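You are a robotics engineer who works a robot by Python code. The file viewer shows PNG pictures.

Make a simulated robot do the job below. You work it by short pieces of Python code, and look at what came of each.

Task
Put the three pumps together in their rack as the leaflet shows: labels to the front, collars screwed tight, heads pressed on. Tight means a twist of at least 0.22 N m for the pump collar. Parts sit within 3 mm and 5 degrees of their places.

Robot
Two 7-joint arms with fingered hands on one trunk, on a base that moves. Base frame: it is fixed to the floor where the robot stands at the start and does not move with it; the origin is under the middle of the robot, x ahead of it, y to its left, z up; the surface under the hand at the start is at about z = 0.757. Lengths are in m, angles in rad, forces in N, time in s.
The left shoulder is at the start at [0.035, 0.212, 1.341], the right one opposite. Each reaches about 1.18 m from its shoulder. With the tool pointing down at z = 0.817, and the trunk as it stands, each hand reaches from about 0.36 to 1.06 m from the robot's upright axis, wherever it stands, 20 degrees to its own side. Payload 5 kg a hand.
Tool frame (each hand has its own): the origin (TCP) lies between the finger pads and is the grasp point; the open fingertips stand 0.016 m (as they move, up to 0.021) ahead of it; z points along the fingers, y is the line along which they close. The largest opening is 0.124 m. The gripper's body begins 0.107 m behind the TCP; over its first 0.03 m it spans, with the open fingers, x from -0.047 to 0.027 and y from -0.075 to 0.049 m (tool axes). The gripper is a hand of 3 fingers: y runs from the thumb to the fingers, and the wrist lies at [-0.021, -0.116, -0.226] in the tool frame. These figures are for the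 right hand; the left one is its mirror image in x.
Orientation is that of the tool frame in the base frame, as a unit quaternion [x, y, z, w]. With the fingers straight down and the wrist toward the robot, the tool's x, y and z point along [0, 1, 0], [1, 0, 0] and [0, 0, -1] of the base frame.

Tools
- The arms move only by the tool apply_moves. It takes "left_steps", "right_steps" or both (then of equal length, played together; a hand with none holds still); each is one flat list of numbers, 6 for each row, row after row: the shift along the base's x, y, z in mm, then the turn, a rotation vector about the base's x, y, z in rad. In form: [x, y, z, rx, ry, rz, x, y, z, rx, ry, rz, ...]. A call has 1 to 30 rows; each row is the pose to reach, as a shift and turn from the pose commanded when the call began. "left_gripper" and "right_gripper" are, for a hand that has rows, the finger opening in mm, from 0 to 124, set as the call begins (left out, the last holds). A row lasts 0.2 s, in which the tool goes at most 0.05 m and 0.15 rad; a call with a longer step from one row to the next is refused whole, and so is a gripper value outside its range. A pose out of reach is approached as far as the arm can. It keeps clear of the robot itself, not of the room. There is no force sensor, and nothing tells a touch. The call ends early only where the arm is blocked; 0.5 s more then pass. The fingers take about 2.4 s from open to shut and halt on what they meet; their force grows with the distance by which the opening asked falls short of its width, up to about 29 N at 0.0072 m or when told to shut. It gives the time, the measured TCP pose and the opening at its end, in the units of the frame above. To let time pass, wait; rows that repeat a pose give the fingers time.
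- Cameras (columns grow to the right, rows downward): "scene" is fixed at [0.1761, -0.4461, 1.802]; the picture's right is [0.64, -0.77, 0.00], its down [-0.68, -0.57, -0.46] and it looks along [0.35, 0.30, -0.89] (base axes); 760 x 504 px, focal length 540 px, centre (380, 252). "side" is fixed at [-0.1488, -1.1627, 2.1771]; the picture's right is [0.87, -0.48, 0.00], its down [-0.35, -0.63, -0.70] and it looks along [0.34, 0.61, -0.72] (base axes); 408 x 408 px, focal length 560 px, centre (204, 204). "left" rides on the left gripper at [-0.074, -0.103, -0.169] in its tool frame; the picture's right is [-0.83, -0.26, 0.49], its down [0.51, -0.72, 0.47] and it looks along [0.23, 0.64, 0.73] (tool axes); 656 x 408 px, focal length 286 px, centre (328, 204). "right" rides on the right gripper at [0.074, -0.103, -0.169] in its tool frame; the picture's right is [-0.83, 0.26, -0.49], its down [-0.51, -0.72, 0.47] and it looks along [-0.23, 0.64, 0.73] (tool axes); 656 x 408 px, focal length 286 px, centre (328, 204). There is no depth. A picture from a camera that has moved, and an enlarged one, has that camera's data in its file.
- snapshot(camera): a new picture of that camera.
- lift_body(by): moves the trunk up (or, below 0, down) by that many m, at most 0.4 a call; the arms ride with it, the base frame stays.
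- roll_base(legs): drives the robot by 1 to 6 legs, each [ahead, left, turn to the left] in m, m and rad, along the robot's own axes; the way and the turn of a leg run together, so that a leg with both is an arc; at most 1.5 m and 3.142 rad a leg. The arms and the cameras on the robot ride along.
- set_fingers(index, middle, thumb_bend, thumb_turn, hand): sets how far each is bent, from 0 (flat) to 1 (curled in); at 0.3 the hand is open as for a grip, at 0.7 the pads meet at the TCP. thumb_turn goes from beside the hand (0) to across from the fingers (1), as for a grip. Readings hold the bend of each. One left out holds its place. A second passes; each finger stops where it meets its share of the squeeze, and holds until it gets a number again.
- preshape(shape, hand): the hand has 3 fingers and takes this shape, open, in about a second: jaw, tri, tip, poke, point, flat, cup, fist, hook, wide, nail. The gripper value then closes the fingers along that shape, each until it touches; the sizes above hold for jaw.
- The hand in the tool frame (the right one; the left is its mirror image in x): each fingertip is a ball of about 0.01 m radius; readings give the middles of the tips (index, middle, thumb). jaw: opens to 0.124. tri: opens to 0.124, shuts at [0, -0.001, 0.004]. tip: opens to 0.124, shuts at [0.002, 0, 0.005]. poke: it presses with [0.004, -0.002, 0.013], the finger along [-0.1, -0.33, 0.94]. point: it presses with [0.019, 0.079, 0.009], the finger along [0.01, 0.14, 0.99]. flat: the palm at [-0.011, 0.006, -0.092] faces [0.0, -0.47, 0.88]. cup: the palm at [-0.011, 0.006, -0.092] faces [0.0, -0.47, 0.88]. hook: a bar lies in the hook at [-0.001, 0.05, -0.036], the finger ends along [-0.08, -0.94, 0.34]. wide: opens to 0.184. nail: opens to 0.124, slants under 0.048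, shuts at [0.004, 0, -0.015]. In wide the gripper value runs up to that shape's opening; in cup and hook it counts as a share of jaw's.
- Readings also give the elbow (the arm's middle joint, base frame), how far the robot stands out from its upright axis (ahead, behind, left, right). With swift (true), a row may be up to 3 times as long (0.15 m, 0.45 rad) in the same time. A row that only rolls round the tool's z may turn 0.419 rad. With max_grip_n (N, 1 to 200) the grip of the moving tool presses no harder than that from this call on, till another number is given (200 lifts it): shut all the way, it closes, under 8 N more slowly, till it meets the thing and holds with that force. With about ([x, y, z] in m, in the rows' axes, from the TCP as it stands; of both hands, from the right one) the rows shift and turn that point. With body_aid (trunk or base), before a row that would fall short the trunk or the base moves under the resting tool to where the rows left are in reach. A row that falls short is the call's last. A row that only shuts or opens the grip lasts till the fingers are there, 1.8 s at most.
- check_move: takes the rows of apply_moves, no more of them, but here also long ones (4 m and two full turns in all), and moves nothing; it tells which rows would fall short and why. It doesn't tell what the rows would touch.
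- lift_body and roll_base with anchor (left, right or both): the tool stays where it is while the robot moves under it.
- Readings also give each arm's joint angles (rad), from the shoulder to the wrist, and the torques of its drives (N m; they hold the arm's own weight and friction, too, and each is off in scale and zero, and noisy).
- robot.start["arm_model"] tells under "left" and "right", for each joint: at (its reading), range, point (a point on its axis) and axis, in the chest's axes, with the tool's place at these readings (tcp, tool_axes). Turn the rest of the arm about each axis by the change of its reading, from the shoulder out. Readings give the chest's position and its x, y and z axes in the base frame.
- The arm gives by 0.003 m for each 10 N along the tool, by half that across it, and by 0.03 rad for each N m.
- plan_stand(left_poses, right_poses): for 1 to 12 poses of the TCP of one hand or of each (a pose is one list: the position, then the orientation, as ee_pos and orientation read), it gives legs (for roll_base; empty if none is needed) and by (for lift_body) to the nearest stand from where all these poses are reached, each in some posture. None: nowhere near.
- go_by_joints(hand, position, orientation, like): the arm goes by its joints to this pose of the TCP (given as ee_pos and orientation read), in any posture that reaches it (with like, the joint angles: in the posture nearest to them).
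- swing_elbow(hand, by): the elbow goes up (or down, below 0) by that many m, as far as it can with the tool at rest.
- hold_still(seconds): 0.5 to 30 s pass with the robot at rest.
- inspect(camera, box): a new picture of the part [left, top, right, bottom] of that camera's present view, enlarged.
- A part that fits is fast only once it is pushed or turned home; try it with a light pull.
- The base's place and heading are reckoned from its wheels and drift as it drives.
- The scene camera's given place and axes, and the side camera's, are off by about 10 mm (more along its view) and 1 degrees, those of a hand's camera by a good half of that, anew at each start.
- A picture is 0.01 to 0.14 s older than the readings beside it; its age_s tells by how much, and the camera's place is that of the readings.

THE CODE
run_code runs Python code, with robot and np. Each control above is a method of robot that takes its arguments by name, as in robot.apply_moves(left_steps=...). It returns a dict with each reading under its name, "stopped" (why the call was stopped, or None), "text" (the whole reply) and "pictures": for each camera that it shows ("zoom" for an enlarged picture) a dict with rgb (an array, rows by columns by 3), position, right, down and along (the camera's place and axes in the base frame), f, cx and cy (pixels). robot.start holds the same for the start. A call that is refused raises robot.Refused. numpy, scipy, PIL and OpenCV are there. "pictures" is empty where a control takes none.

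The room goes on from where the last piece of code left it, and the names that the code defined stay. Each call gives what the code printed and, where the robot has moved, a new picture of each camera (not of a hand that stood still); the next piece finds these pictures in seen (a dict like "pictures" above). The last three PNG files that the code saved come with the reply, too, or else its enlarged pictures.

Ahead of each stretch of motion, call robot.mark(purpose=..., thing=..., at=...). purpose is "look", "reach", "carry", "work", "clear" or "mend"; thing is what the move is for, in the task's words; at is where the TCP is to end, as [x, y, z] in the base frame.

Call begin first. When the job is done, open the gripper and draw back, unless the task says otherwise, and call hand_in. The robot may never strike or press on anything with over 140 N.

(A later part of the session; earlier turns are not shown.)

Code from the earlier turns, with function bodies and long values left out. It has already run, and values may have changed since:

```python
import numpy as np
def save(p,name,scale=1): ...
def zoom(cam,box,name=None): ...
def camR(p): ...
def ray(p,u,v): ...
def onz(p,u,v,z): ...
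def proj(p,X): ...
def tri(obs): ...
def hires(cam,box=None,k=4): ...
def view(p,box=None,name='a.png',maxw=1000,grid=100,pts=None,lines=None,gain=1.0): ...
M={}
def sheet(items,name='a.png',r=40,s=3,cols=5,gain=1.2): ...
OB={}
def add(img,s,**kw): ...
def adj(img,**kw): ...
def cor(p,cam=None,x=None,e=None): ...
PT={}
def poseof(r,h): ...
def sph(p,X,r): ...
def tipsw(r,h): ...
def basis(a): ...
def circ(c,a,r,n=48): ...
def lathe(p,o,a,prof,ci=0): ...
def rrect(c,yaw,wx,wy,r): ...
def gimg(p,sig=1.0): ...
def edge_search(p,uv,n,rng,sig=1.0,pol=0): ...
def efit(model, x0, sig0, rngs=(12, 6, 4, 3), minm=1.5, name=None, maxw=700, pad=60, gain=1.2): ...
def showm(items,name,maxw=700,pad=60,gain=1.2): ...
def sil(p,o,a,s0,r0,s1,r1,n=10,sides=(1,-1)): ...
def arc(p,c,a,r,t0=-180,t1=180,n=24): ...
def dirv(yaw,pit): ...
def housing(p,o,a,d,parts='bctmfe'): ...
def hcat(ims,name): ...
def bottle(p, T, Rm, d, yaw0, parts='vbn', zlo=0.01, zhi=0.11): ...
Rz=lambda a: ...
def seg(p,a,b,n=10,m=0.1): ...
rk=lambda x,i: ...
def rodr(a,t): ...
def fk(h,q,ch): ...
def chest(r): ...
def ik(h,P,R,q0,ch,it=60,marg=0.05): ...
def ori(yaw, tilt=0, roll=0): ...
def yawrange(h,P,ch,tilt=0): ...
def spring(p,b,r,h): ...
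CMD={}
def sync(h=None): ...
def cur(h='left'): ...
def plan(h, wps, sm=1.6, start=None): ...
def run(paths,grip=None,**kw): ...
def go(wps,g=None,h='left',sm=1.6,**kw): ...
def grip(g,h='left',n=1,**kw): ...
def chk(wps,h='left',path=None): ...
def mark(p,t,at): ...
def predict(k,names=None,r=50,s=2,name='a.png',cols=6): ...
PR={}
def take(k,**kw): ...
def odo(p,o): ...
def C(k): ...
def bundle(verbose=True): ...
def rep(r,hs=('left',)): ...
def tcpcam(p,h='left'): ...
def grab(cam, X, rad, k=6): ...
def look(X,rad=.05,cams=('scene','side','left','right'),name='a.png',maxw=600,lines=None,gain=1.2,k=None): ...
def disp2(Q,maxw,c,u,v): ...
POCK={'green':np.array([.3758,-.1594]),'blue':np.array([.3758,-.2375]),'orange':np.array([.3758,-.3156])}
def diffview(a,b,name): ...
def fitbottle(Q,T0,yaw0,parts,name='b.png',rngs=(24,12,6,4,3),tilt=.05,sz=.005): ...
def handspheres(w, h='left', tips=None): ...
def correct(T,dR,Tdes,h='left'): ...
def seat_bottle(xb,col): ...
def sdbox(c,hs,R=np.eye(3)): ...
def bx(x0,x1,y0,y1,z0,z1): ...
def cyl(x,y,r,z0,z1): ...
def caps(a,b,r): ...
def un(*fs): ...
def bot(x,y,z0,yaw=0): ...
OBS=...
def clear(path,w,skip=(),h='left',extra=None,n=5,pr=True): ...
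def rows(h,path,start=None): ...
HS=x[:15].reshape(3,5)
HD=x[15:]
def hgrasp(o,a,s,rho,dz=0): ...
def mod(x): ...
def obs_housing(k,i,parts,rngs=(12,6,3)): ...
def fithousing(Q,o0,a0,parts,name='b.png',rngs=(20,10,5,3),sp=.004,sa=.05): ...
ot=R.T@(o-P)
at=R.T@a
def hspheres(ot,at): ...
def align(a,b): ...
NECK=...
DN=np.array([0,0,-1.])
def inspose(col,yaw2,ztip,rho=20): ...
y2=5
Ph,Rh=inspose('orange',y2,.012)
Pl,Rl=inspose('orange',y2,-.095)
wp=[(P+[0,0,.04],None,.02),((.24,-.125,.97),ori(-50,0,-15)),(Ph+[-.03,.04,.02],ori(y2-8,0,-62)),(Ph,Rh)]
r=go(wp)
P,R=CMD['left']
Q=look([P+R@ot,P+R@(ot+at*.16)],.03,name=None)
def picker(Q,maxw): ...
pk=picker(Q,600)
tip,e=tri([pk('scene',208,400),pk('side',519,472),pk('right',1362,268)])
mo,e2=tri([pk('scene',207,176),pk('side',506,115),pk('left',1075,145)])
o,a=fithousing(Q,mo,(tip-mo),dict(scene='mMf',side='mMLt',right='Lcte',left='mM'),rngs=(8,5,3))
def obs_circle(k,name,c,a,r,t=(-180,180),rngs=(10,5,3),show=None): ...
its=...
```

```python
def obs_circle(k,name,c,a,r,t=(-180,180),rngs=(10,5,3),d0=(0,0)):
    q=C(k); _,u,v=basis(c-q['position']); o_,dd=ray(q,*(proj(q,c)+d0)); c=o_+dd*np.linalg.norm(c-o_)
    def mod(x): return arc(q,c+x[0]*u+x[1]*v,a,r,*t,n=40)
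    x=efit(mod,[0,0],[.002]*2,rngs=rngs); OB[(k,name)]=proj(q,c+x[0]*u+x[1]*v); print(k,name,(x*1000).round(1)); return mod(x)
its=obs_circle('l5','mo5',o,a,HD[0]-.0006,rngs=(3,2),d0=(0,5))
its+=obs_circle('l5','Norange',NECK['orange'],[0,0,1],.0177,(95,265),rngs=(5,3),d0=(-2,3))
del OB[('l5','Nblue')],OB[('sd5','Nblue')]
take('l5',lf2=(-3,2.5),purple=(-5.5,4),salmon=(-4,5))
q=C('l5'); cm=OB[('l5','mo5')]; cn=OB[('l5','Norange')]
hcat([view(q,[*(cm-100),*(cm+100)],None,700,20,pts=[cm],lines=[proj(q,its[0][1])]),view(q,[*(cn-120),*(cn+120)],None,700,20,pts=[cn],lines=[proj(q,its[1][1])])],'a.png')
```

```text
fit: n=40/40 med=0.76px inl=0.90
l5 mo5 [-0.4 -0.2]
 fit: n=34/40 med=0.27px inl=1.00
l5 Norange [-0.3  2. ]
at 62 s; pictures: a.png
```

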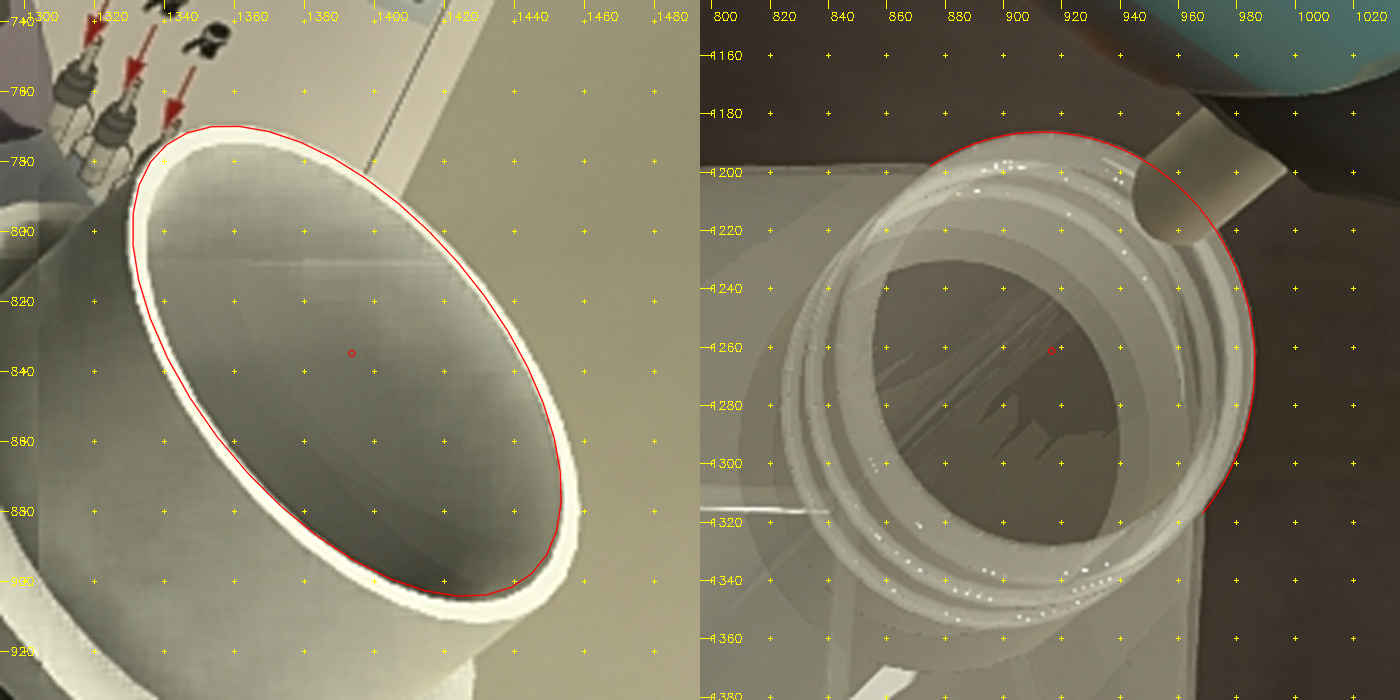

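```python
OB[('l5','mo5')]+=[1.0,2.8]
old={k:v.copy() for k,v in PT.items()}
bundle(['mo5','Norange','r1','r6','ball3','c3'])
print('shift',{k:((PT[k]-old[k])*1000).round(1) for k in('r1','r6','ball3','c3','p1')})
# o, a and NECK were measured in the former calibration: use only their difference
dR=align(a,DN); N=NECK['orange']+[.0002,.0002,0]
P,R=correct(o,dR,[N[0],N[1],o[2]]); dz=o[2]-(N[2]+.064)
wp=[(P-[0,0,.006],R,.01,.03),(P-[0,0,.06],None,.025),(P-[0,0,dz],None,.012)]
print(dz); clear(plan('left',wp),.04)
r=go(wp)
Q=look([N,N+[0,0,.07]],.03,name=None); o,a=fithousing(Q,N+[0,0,.064],DN,dict(scene='mMf',side='mM',right='L',left='mM'),rngs=(8,5,3))
```

```text
scene [-0.0011 -0.0028  0.0101 -0.0104  0.0105  0.0042] sd [0.0015 0.0015 0.0013 0.0014 0.0014 0.0011]
side [-0.0014 -0.      0.0001  0.004  -0.0062  0.0079] sd [0.0024 0.0021 0.0023 0.0012 0.0014 0.0012]
left [ 0.0034  0.0028  0.0053 -0.0007  0.0045 -0.0032] sd [0.0006 0.0006 0.0008 0.0013 0.0012 0.0011]
right [-0.0053  0.0002  0.0058 -0.0045  0.007   0.0008] sd [0.0007 0.0009 0.0009 0.0015 0.0014 0.0013]
odo [ 0.0006  0.0011 -0.0018] {'l0': [0.0, 0.1, 0.2, -0.0, -0.1, 0.3], 'l1': [0.1, -0.0, -0.1, -0.1, 0.5, -0.0], 'l2': [-0.0, 0.2, -0.4, -0.1, -0.4, -0.4], 'l4': [-0.1, 0.1, 0.2, -0.3, 0.1, -0.0], 'l5': [0.0, -0.3, 0.1, 0.6, 0.0, -0.0], 'r0': [0.1, 0.0, -0.1, -0.3, -0.0, -0.3], 'r1': [0.1, 0.1, 0.2, -0.3, 0.6, -0.2], 'r2': [-0.3, -0.1, -0.1, 0.5, -0.4, 0.6]}
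Norange [ 0.3745 -0.3165  0.9237] sd [0.6 0.6 0.9] l5:0.1 sd5:0.3 sc5:0.3
ball3 [ 0.4589 -0.1626  0.7619] sd [0.5 0.5 0.8] sc0:0.3 sd0:0.2 r1:0.1 l2:0.4 r2:0.4
c3 [ 0.3312 -0.0024  0.7956] sd [0.6 0.6 0.9] sd0:0.1 sc0:0.1 r2:0.2
mo5 [ 0.3738 -0.3181  1.0962] sd [0.7 0.6 0.7] l5:0.1 sc5:0.1 sd5:0.1
r1 [ 0.4087 -0.1266  0.8057] sd [0.6 0.6 0.8] sd0:0.4 sc0:0.2 l2:0.1 r2:0.1
r6 [ 0.3428 -0.3472  0.8056] sd [0.6 0.6 0.8] sc0:0.4 l2:0.4 r2:0.4 sd2:0.3
big {('l2', 'r8'): array([0.2, 0.7]), ('r2', 'st3'): array([ 0.4, -0.8])}
shift {'r1': array([ 0. , -0.2, -1.2]), 'r6': array([-0.2,  0. , -1.2]), 'ball3': array([-0.1, -0.3, -1.2]), 'c3': array([ 0.2, -0.3, -1.3]), 'p1': array([ 0.2, -0.7, -1.3])}
0.10647848191083775
clear: orange 7mm(row9,s13), blue 36mm(row9,s22), green 39mm(row9,s51), rack 123mm(row9,s13), stand 146mm(row9,s55)
left t=64.3 stopped None pos [ 0.3763 -0.3121  0.9593] err mm [ 0.5 -0.2  0.8] rot err [-0.0039  0.0007 -0.007 ] w 0.0192 q [ 0.35  0.26 -0.67  2.1   0.32 -0.73  1.34]
 fit: n=105/110 med=0.96px inl=0.76
housing mouth [ 0.3751 -0.3166  0.9881] axis [-0.0049  0.0022 -1.    ] tip [ 0.3743 -0.3162  0.829 ]
at 64 s; pictures: scene, left, side, b.png
```

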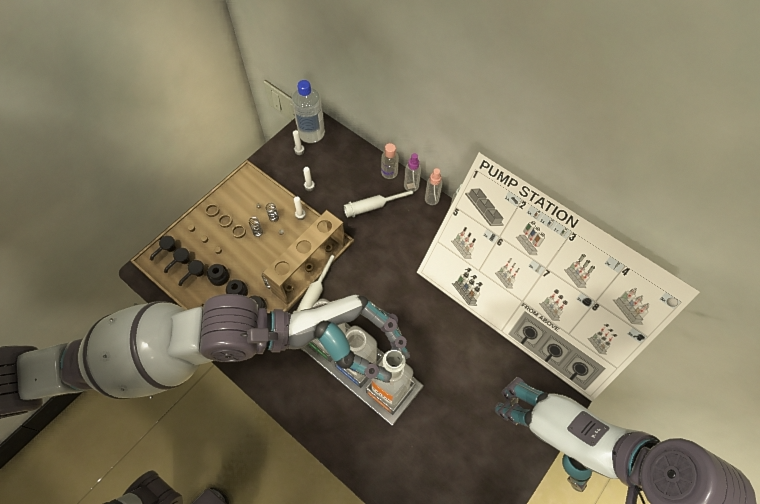

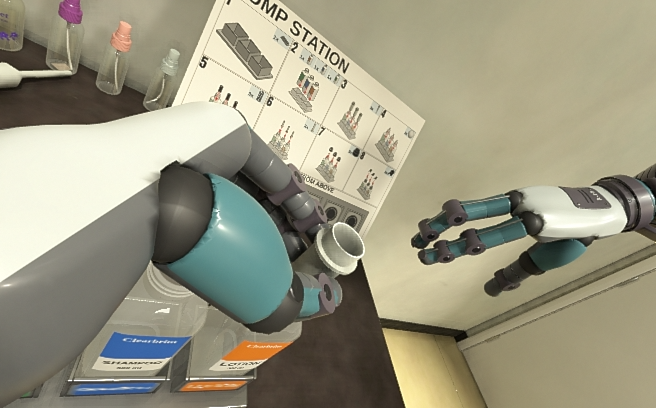

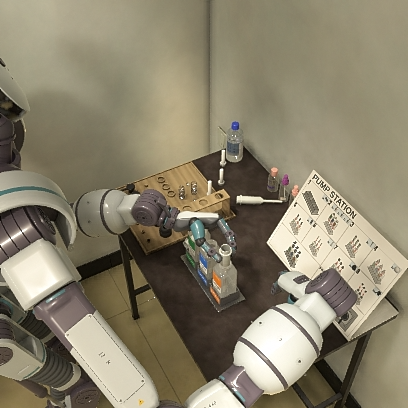

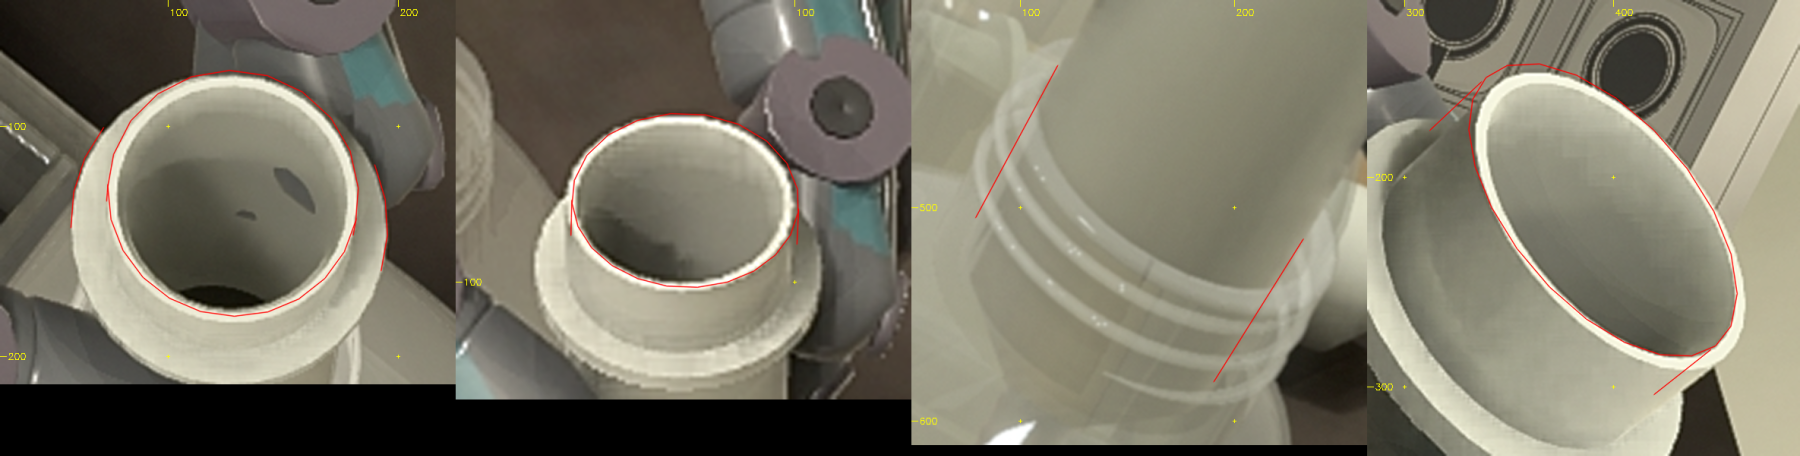

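```python
DZ=-.0016; ZT=.756
for k in NECK: NECK[k][2]=.9240
go([(CMD['left'][0]-[0,0,.005],None,.005)],sm=1)
mark('clear','housing',CMD['left'][0]+[0,0,.03]); grip(45)
Q=look([N,N+[0,0,.02]],.03,('scene','side','right'),name='a.png',maxw=450)
qs,qd,ql,qr=C('sc0'),C('sd0'),C('l0'),C('r0')
def mod(x):
    H=[(x[5*i:5*i+3],dirv(*x[5*i+3:5*i+5])) for i in range(2)]
    return housing(qs,*H[0],HD)+housing(qd,*H[0],HD,'bct')+housing(ql,*H[1],HD)+housing(qs,*H[1],HD,'t')+housing(qr,*H[1],HD,'ct')
x=efit(mod,[*HS[0],*HS[2]],([.005]*3+[.05]*2)*2); HS[0]=x[:5];HS[2]=x[5:]; print(HS)
tgt,Rg=hgrasp(HS[2,:3],dirv(*HS[2,3:]),.037,20,.0003); print(tgt)
p0,Rn=CMD['left']; hov=tgt-Rg[:,2]*.05
wp=[(p0+[0,.005,.035],None,.02),((.50,-.15,1.0),ori(-50,0,-30)),(tgt-Rg[:,2]*.12,ori(-110,0,12)),(hov,Rg)]
OBS['orange']=un(bot(*POCK['orange'],.767),cyl(*N[:2],.018,.9,.939))
clear(plan('left',wp+[(tgt,Rg,.02)]),.045,n=7); c=chk(wp+[(tgt,Rg,.02)])
```

```text
left t=65.0 stopped None pos [ 0.3772 -0.3116  0.9545] err mm [1.4 0.3 1. ] rot err [-0.0019  0.0004 -0.0051] w 0.0192 q [ 0.35  0.26 -0.67  2.09  0.32 -0.72  1.33]
left t=66.5 stopped None pos [ 0.3772 -0.3116  0.9548] err mm [1.4 0.3 1.3] rot err [ 0.0001 -0.0015 -0.0055] w 0.0445 q [ 0.35  0.26 -0.67  2.09  0.32 -0.72  1.33]
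 fit: n=300/300 med=0.11px inl=1.00
[[ 0.3631 -0.0899  0.7731  0.2832 -0.0016]
 [ 0.1943 -0.1249  0.7768  0.1894 -0.0577]
 [ 0.6163  0.006   0.7742 -0.5165 -0.0541]]
[ 0.6439 -0.0097  0.7759]
clear: table 1mm(row25,s0), h3 6mm(row25,s26), orange 6mm(row0,s13), stand 18mm(row24,s12), rim 29mm(row25,s4), tray 32mm(row25,s4), blue 37mm(row0,s22)
26 rows: every row is in reach
left fingertips at the last pose, as now bent (base frame): [[0.623, -0.034, 0.769], [0.642, -0.045, 0.777], [0.662, 0.019, 0.773]]
at 67 s; pictures: scene, left, side, a.png
```

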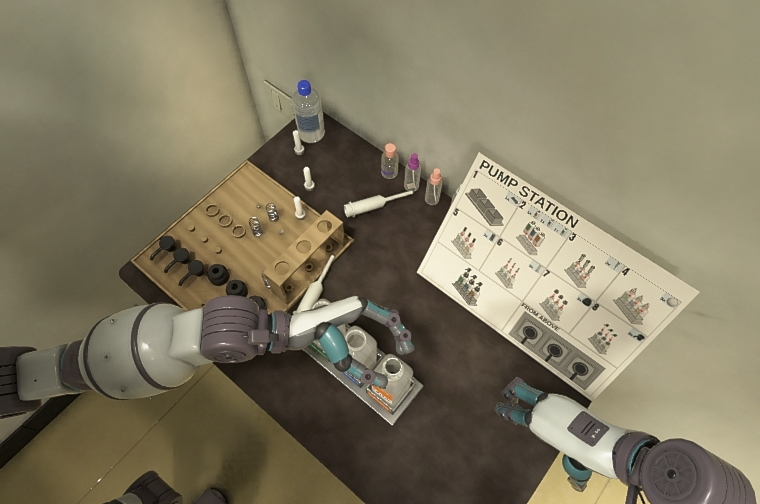

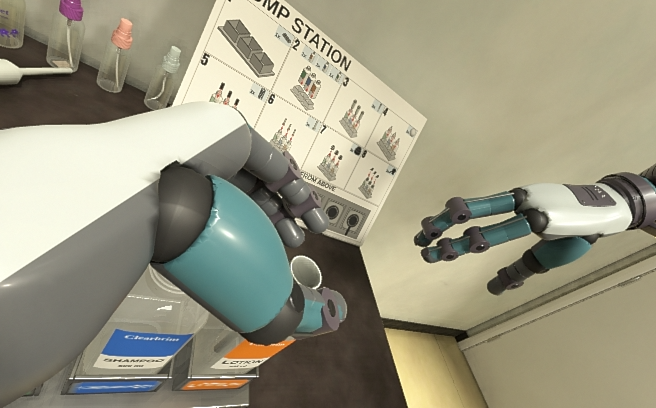

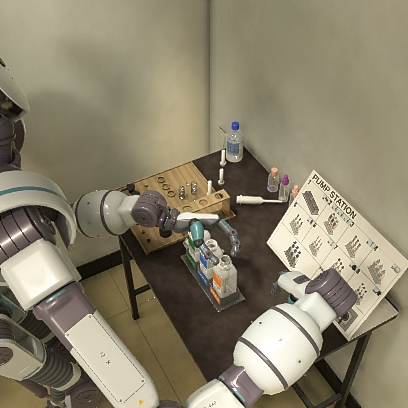

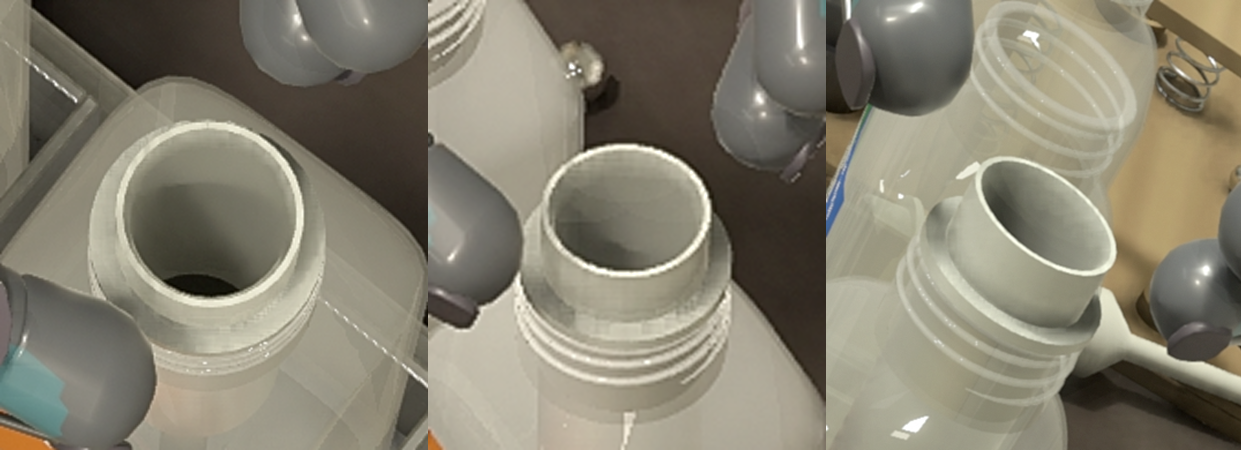

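```python
def shifted(f,dz): return lambda X:f(X-np.array([0,0,dz]))
for k in list(OBS):
    if k not in('orange',): OBS[k]=shifted(OBS[k],-.0015)
mark('reach','housing',tgt); r=go(wp)
Q=look([HS[2,:3],HS[2,:3]+.16*dirv(*HS[2,3:])],.03,('scene','side','left'),name=None)
o,a=fithousing(Q,HS[2,:3],dirv(*HS[2,3:]),dict(scene='ct',side='ct',left='mM'),rngs=(6,4,3),sp=.002,sa=.01)
```

```text
left t=71.8 stopped None pos [ 0.6318 -0.0008  0.8248] err mm [0.5 1.7 1.1] rot err [-0.0003  0.0022 -0.0012] w 0.0449 q [ 1.19  0.48 -0.96  1.06  1.64 -1.35 -1.86]
 fit: n=98/98 med=0.47px inl=0.87
housing mouth [0.6148 0.0052 0.774 ] axis [ 0.8714 -0.4885 -0.0445] tip [ 0.7534 -0.0725  0.7669]
at 72 s; pictures: scene, left, side, b.png
```

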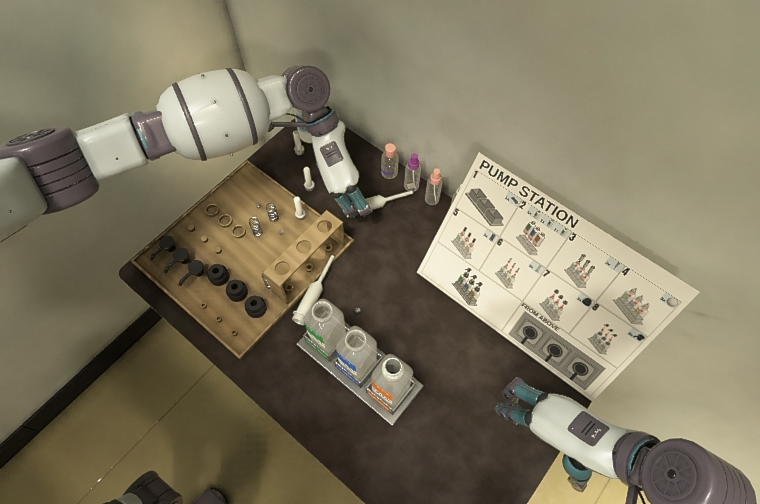

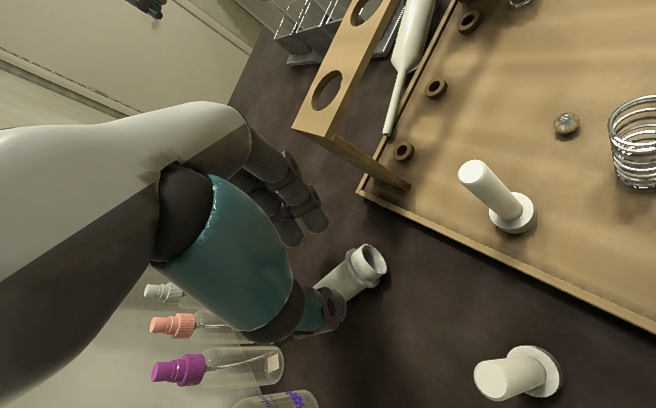

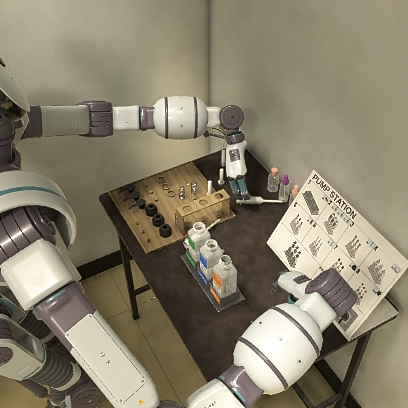

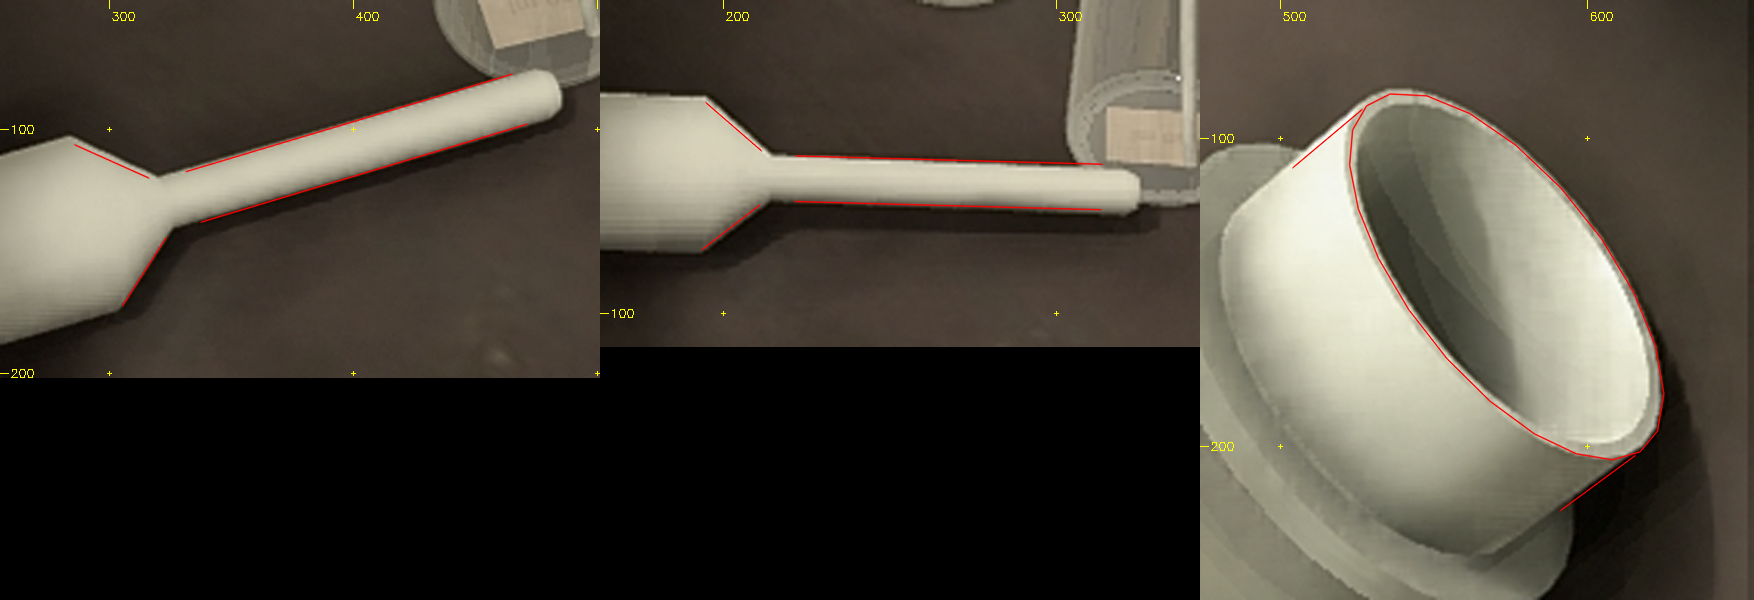

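```python
M['l6']=hires('left',[130,0,656,408],4); PR['l6']=predict('l6',['p2','p3','st1','st2','purple','salmon','r4','r7'],name='a.png',r=100,s=2,cols=4)
tgt,Rg=hgrasp((HS[2,:3]+o)/2,dirv(*HS[2,3:]),.037,20,.0003); tgt=tgt+Rg@[0,.002,0]
r=go([(tgt,Rg,.015)])
r=grip(0,max_grip_n=14); print(r['left_fingertips'])
Q=look([HS[2,:3],HS[2,:3]+.16*dirv(*HS[2,3:])],.03,('scene','side','left'),name=None)
o,a=fithousing(Q,HS[2,:3],dirv(*HS[2,3:]),dict(scene='ct',side='ct',left='mM'),rngs=(10,6,4,3),sp=.002,sa=.02)
```

```text
left t=73.1 stopped None pos [ 0.6432 -0.0111  0.7769] err mm [1.1 0.7 1.1] rot err [0.0017 0.004  0.0034] w 0.0449 q [ 1.19  0.41 -0.98  0.92  1.64 -1.31 -1.95]
left t=74.6 stopped None pos [ 0.6431 -0.0111  0.7769] err mm [1.  0.7 1.1] rot err [ 0.0026 -0.0003  0.0038] w 0.0207 q [ 1.19  0.41 -0.98  0.92  1.64 -1.31 -1.95]
[[-0.0086, 0.0202, 0.0058], [0.016, 0.0215, 0.0048], [-0.0005, -0.0233, 0.004]]
 fit: n=98/98 med=0.16px inl=0.93
housing mouth [0.6152 0.004  0.7746] axis [ 0.8806 -0.4718 -0.0434] tip [ 0.7553 -0.071   0.7676]
at 75 s; pictures: scene, left, side, a.png, b.png
```

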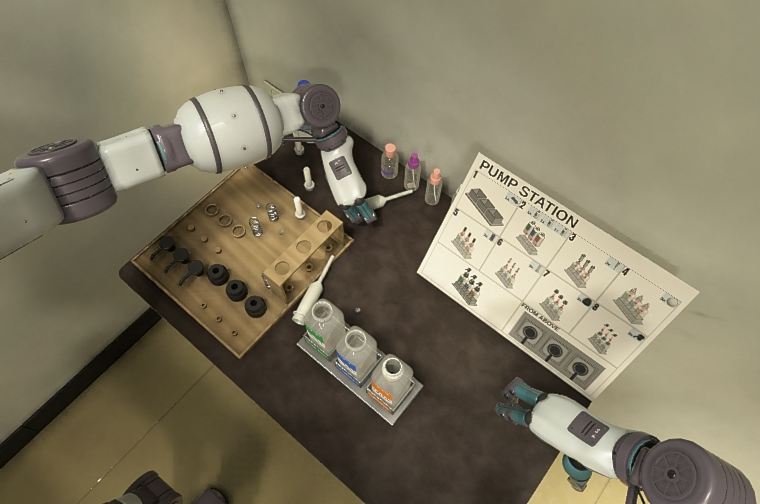

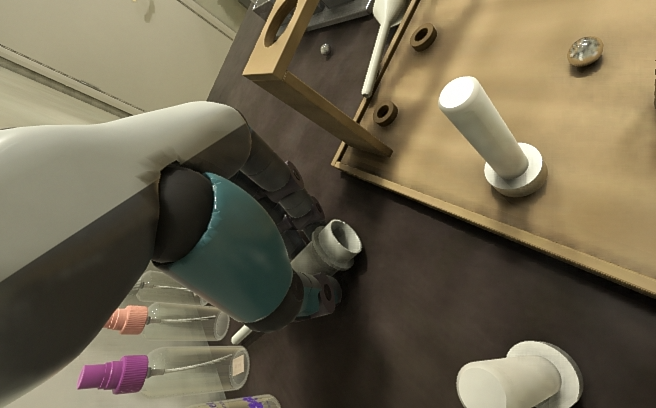

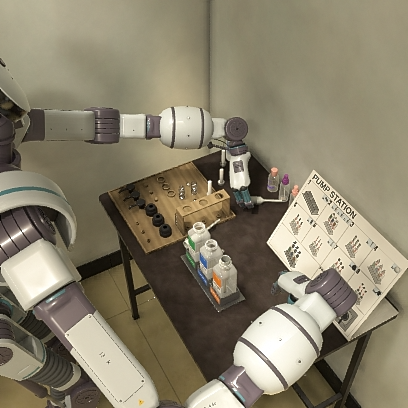

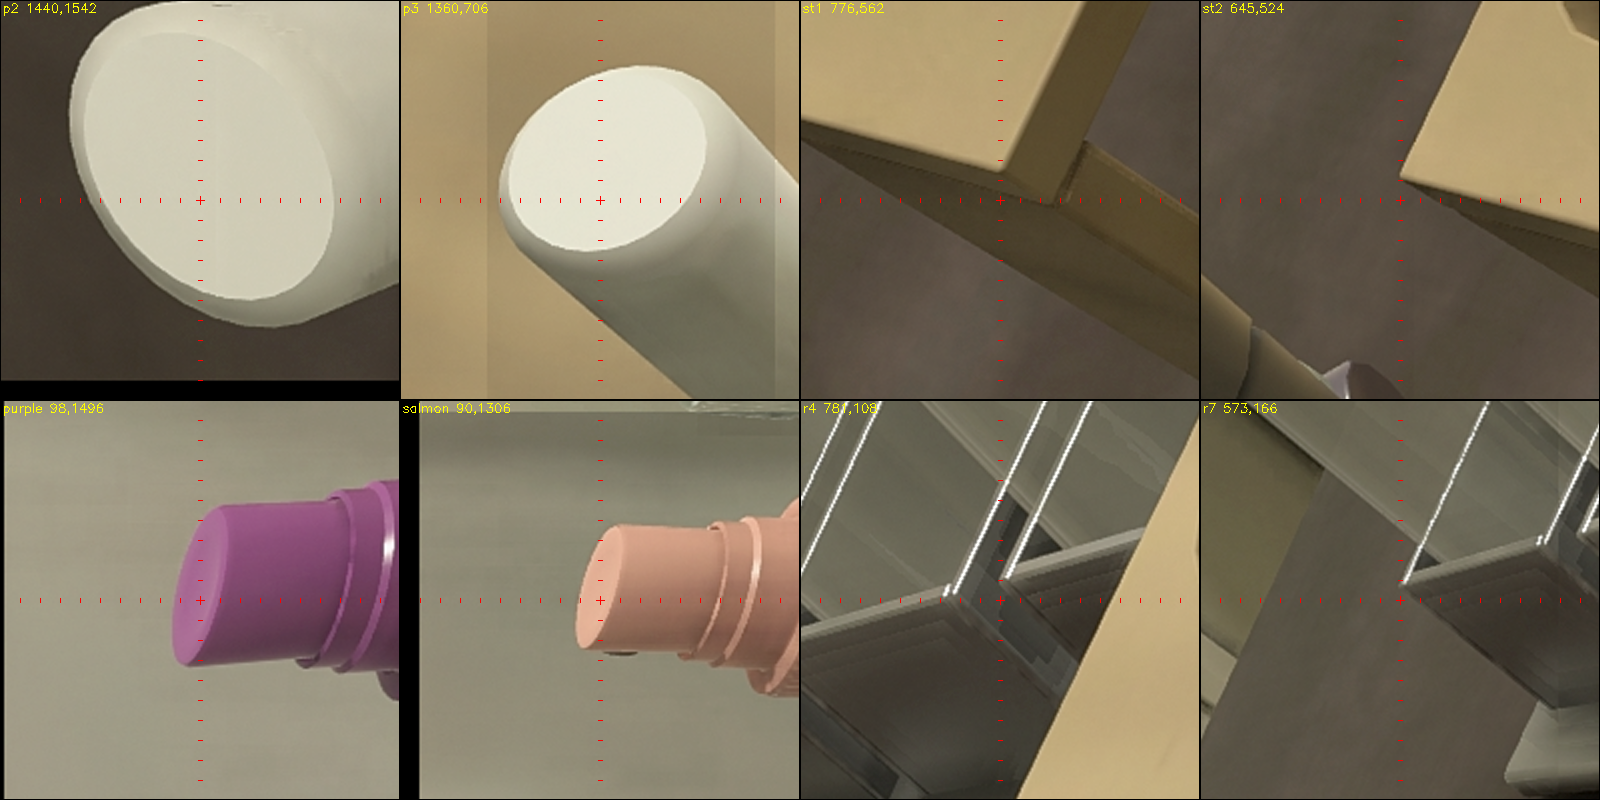

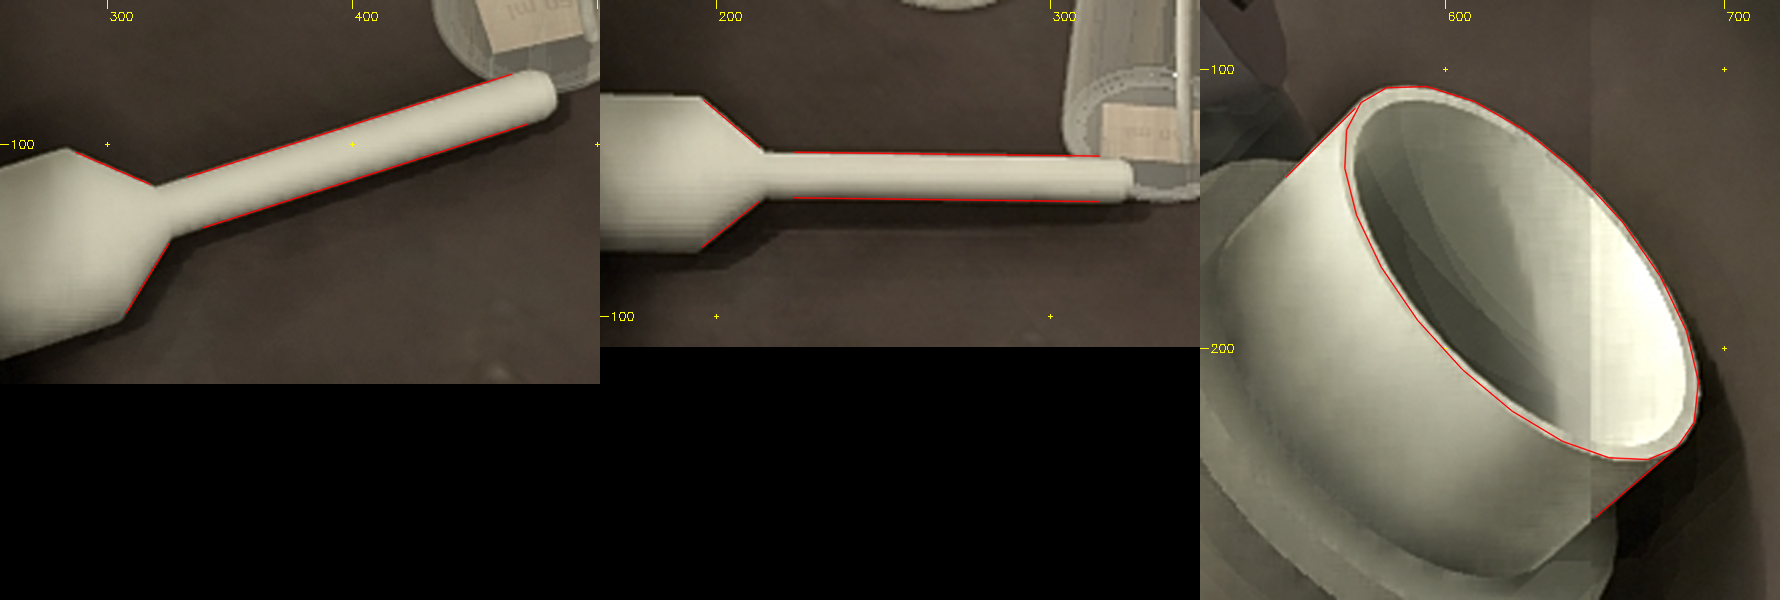

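```python
take('l6',p2=(4.5,-17),p3=(3.5,-21),st1=(1,-14.5),st2=(0,-12),purple=(0,-7.5),salmon=(0,-7),r4=(1,-10),r7=(0,-8))
P,R=CMD['left']; ot=R.T@(o-P); at=R.T@a; print(ot,at)
old={k:v.copy() for k,v in PT.items()}
bundle(['r1','r6','ball3','c3'])
print('shift',{k:((PT[k]-old[k])*1000).round(1) for k in('r1','r6','ball3','c3','p1','Norange')})
y2=0; Ph,Rh=inspose('blue',y2,.012); Pl,Rl=inspose('blue',y2,-.095)
wp=[(P-a*.016+[0,-.003,.008],None,.01),(P-a*.025+[0,-.003,.06],None,.025),((.57,-.04,.97),ori(-85,0,-5)),(Ph+[.05,.03,.015],ori(y2-12,0,-60)),(Ph,Rh)]
del OBS['h3']
clear(plan('left',wp),.025,skip=('table',),extra=hspheres(ot,at),n=7); clear([(Pl,Rl)],.045); c=chk(wp+[(Pl,Rl)])
```

```text
[-0.0303 -0.0005 -0.0079] [ 0.943  -0.0246  0.3319]
scene [-0.0014 -0.003   0.0103 -0.0106  0.0102  0.004 ] sd [0.0015 0.0015 0.0013 0.0013 0.0013 0.001 ]
side [-0.0013 -0.0003  0.0008  0.004  -0.0066  0.0078] sd [0.0024 0.0021 0.0022 0.0012 0.0013 0.0011]
left [ 0.0035  0.0031  0.0052 -0.0014  0.0043 -0.0035] sd [0.0005 0.0005 0.0007 0.0011 0.001  0.001 ]
right [-0.0055 -0.0001  0.0058 -0.0045  0.0064  0.0005] sd [0.0007 0.0009 0.0009 0.0015 0.0013 0.0013]
odo [ 0.0003  0.0011 -0.0017] {'l0': [-0.0, 0.0, 0.2, -0.1, -0.2, 0.2], 'l1': [0.1, 0.0, -0.2, -0.2, 0.4, 0.0], 'l2': [0.2, 0.0, -0.7, 0.2, 0.2, -0.5], 'l4': [-0.1, -0.1, 0.2, 0.1, 0.1, 0.0], 'l5': [-0.1, -0.5, -0.0, 1.2, -0.5, 0.1], 'l6': [-0.0, 0.7, 0.5, -1.3, 0.1, 0.0], 'r0': [0.0, 0.1, -0.1, -0.5, -0.1, -0.3], 'r1': [0.1, 0.2, 0.1, -0.6, 0.3, -0.3], 'r2': [-0.2, -0.3, 0.0, 1.0, -0.0, 0.7]}
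ball3 [ 0.4583 -0.1622  0.7622] sd [0.4 0.5 0.8] sc0:0.3 sd0:0.2 r1:0.1 l2:0.4 r2:0.4
c3 [ 0.3306 -0.0023  0.796 ] sd [0.5 0.6 0.9] sd0:0.1 sc0:0.1 r2:0.2
r1 [ 0.4082 -0.1263  0.806 ] sd [0.5 0.5 0.8] sd0:0.4 sc0:0.2 l2:0.1 r2:0.1
r6 [ 0.3424 -0.3468  0.8059] sd [0.5 0.6 0.8] sc0:0.4 l2:0.4 r2:0.4 sd2:0.3
big {('l2', 'r8'): array([0.2, 0.7]), ('r2', 'st3'): array([ 0.4, -0.8])}
shift {'r1': array([-0.5,  0.3,  0.3]), 'r6': array([-0.4,  0.4,  0.3]), 'ball3': array([-0.5,  0.4,  0.3]), 'c3': array([-0.6,  0.2,  0.4]), 'p1': array([-0.9,  0.1,  0.5]), 'Norange': array([-0.4,  0.4,  0.3])}
clear: purple 4mm(row0,s73), stand 8mm(row2,s11), blue 13mm(row24,s73), rim 25mm(row1,s59), tray 27mm(row1,s59), salmon 33mm(row0,s73), green 41mm(row22,s73)
clear: blue 11mm(row0,s13), green 36mm(row0,s51), orange 58mm(row0,s13), stand 109mm(row0,s55), rack 125mm(row0,s13)
27 rows: every row is in reach
left fingertips at the last pose, as now bent (base frame): [[0.396, -0.242, 0.964], [0.398, -0.234, 0.941], [0.353, -0.238, 0.956]]
at 75 s; pictures: scene, side
```

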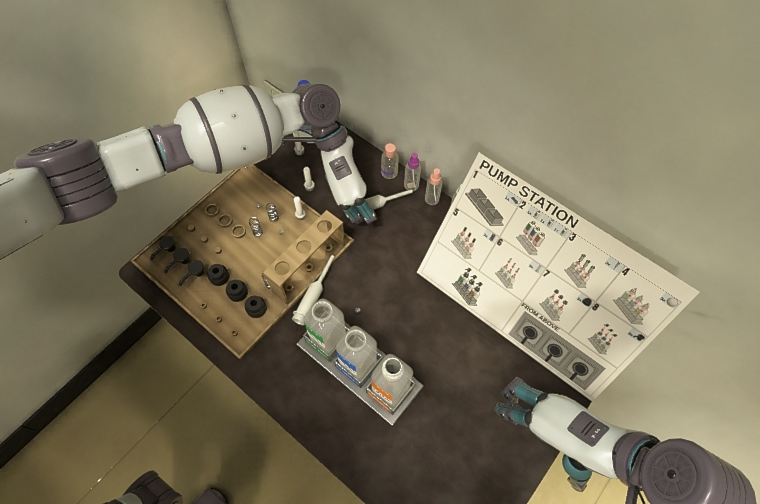

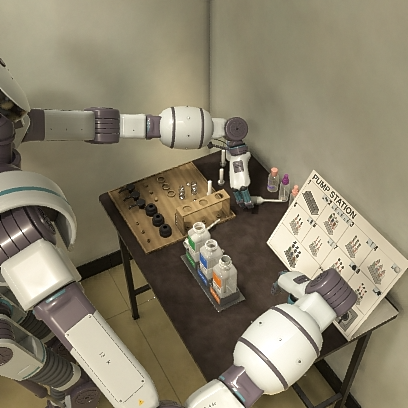

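```python
for k in NECK: NECK[k]=NECK[k]+[-.0004,.0004,.0003]
Ph,Rh=inspose('blue',y2,.012); Pl,Rl=inspose('blue',y2,-.095)
wp=[(P-a*.010+[0,-.005,.005],None,.008),(P-a*.011+[0,-.008,.07],None,.025),((.58,-.04,.97),ori(-85,0,-5)),(Ph+[.05,.03,.015],ori(y2-12,0,-60)),(Ph,Rh)]
clear(plan('left',wp),.025,skip=('table',),extra=hspheres(ot,at),n=7)
mark('carry','housing',Pl); r=go(wp); print(r['left_fingertips'])
P,R=CMD['left']
Q=look([P+R@ot,P+R@(ot+at*.16)],.03,name=None)
o,a=fithousing(Q,P+R@ot,R@at,dict(scene='mMf',side='mMLt',right='Lcte'),rngs=(25,15,8,5,3))
```

```text
clear: purple 4mm(row0,s73), stand 13mm(row1,s12), blue 13mm(row24,s73), rim 28mm(row1,s59), tray 30mm(row1,s59), salmon 32mm(row0,s73), green 41mm(row22,s73)
left t=80.1 stopped None pos [ 0.3767 -0.2348  1.0652] err mm [ 1.4 -0.7  1. ] rot err [ 0.0014 -0.0021  0.0014] w 0.0205 q [ 0.53  0.55 -0.67  2.27  0.53 -0.73  1.47]
[[-0.0088, 0.0181, 0.0053], [0.0148, 0.0199, 0.0037], [-0.0006, -0.0218, 0.0041]]
 fit: n=129/154 med=0.56px inl=0.80
housing mouth [ 0.3751 -0.2365  1.0933] axis [ 0.0136 -0.0282 -0.9995] tip [ 0.3773 -0.241   0.9343]
at 80 s; pictures: scene, left, side, b.png
```

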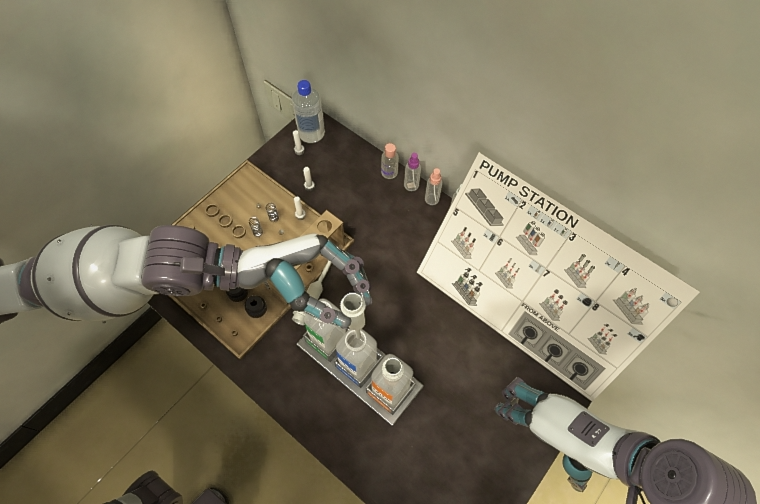

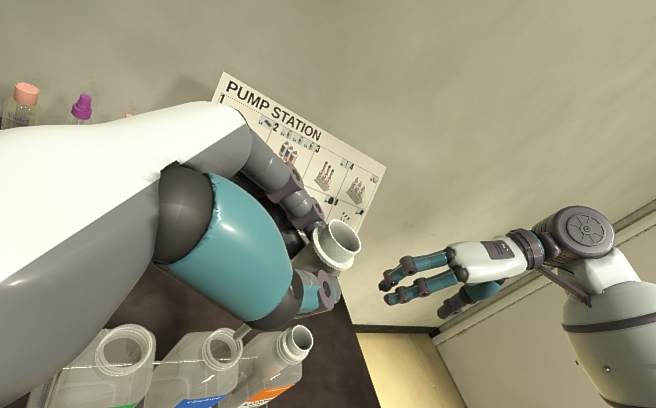

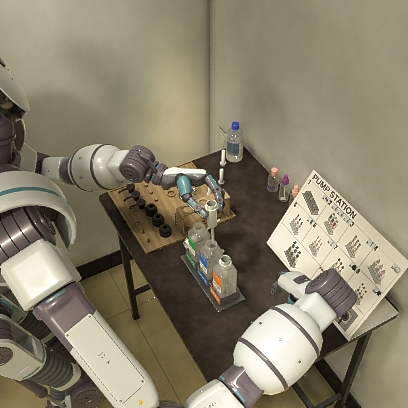

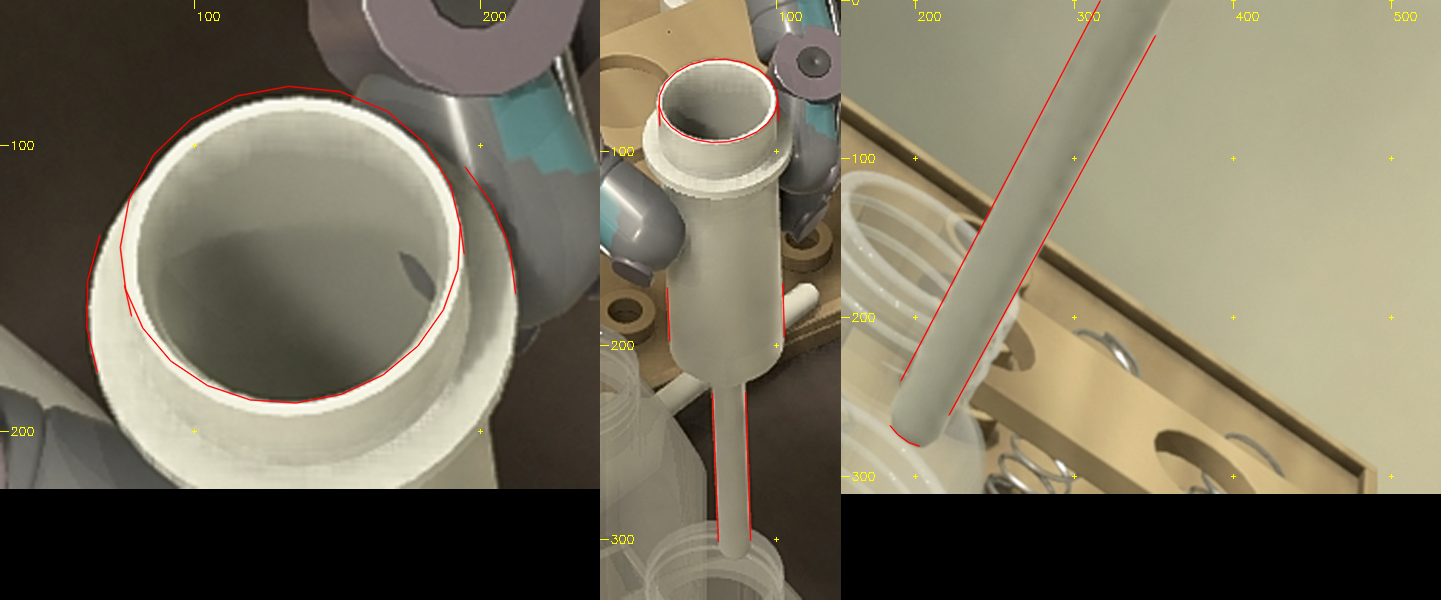

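```python
def polar(it,cen,sign):
    # sign=+1: brighter away from cen
    out=[]
    for p,L in [i[:2] for i in it]:
        uv=proj(p,L); tg=np.gradient(uv,axis=0); n=np.stack([-tg[:,1],tg[:,0]],1); s=np.sign(((uv-proj(p,cen))*n).sum(1).mean())
        out.append((p,L,int(s*sign)))
    return out
def rim(q,c,a,t=(-180,180)): return polar(arc(q,c,a,HD[0],*t,n=30),c,-1)+polar(arc(q,c,a,HD[0]-.0012,*t,n=30),c,1)
def fithousing(Q,o0,a0,parts,name='b.png',rngs=(20,10,5,3),sp=.004,sa=.05):
    a0,u,v=basis(a0)
    def A(x): a=a0+x[3]*u+x[4]*v; return a/np.linalg.norm(a)
    def mod(x):
        it=[]
        for c,pp in parts.items():
            if c in Q:
                it+=housing(Q[c],x[:3],A(x),HD,pp)
                if 'R' in pp: it+=rim(Q[c],x[:3],A(x))
                if 'M' in pp: it+=arc(Q[c],x[:3],A(x),HD[0],-100,100,14)
                if 'L' in pp: it+=sil(Q[c],x[:3],A(x),.06,HD[0],HD[3],HD[0],6)
        return it
    x=efit(mod,[*o0,0,0],[sp]*3+[sa]*2,rngs=rngs,name=name,maxw=600,pad=30); print('housing mouth',x[:3],'axis',A(x),'tip',x[:3]+A(x)*HD[6]); return x[:3],A(x)
o,a=fithousing(Q,o,a,dict(scene='Rf',side='RLt',right='te'),rngs=(8,5,3),name='a.png')
def insert(o,a,col):
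    dR=align(a,DN); N=NECK[col]
    P,R=correct(o,dR,[N[0],N[1],o[2]]); dz=o[2]-(N[2]+.0595)
    wp=[(P-[0,0,.006],R,.01,.03),(P-[0,0,.06],None,.025),(P-[0,0,dz],None,.011)]
    clear(plan('left',wp),.045); r=go(wp)
    Q=look([N,N+[0,0,.07]],.03,name=None); return fithousing(Q,N+[0,0,.06],DN,dict(scene='Rf',side='R',right='L'),rngs=(8,5,3))
o,a=insert(o,a,'blue')
```

```text
fit: n=188/192 med=0.28px inl=0.96
housing mouth [ 0.3743 -0.2375  1.094 ] axis [ 0.019  -0.0241 -0.9995] tip [ 0.3773 -0.2413  0.935 ]
clear: blue 8mm(row9,s13), green 36mm(row9,s51), orange 57mm(row9,s13), stand 111mm(row9,s55), rack 122mm(row9,s13)
left t=82.4 stopped None pos [ 0.3765 -0.2327  0.9549] err mm [ 1.9 -0.1  0.8] rot err [-0.0007 -0.0046  0.0004] w 0.0204 q [ 0.44  0.56 -0.74  2.12  0.51 -0.53  1.38]
 fit: n=136/140 med=0.23px inl=0.94
housing mouth [ 0.3746 -0.2361  0.9837] axis [-0.0082 -0.0048 -1.    ] tip [ 0.3733 -0.2369  0.8246]
at 82 s; pictures: scene, left, side, a.png, b.png
```

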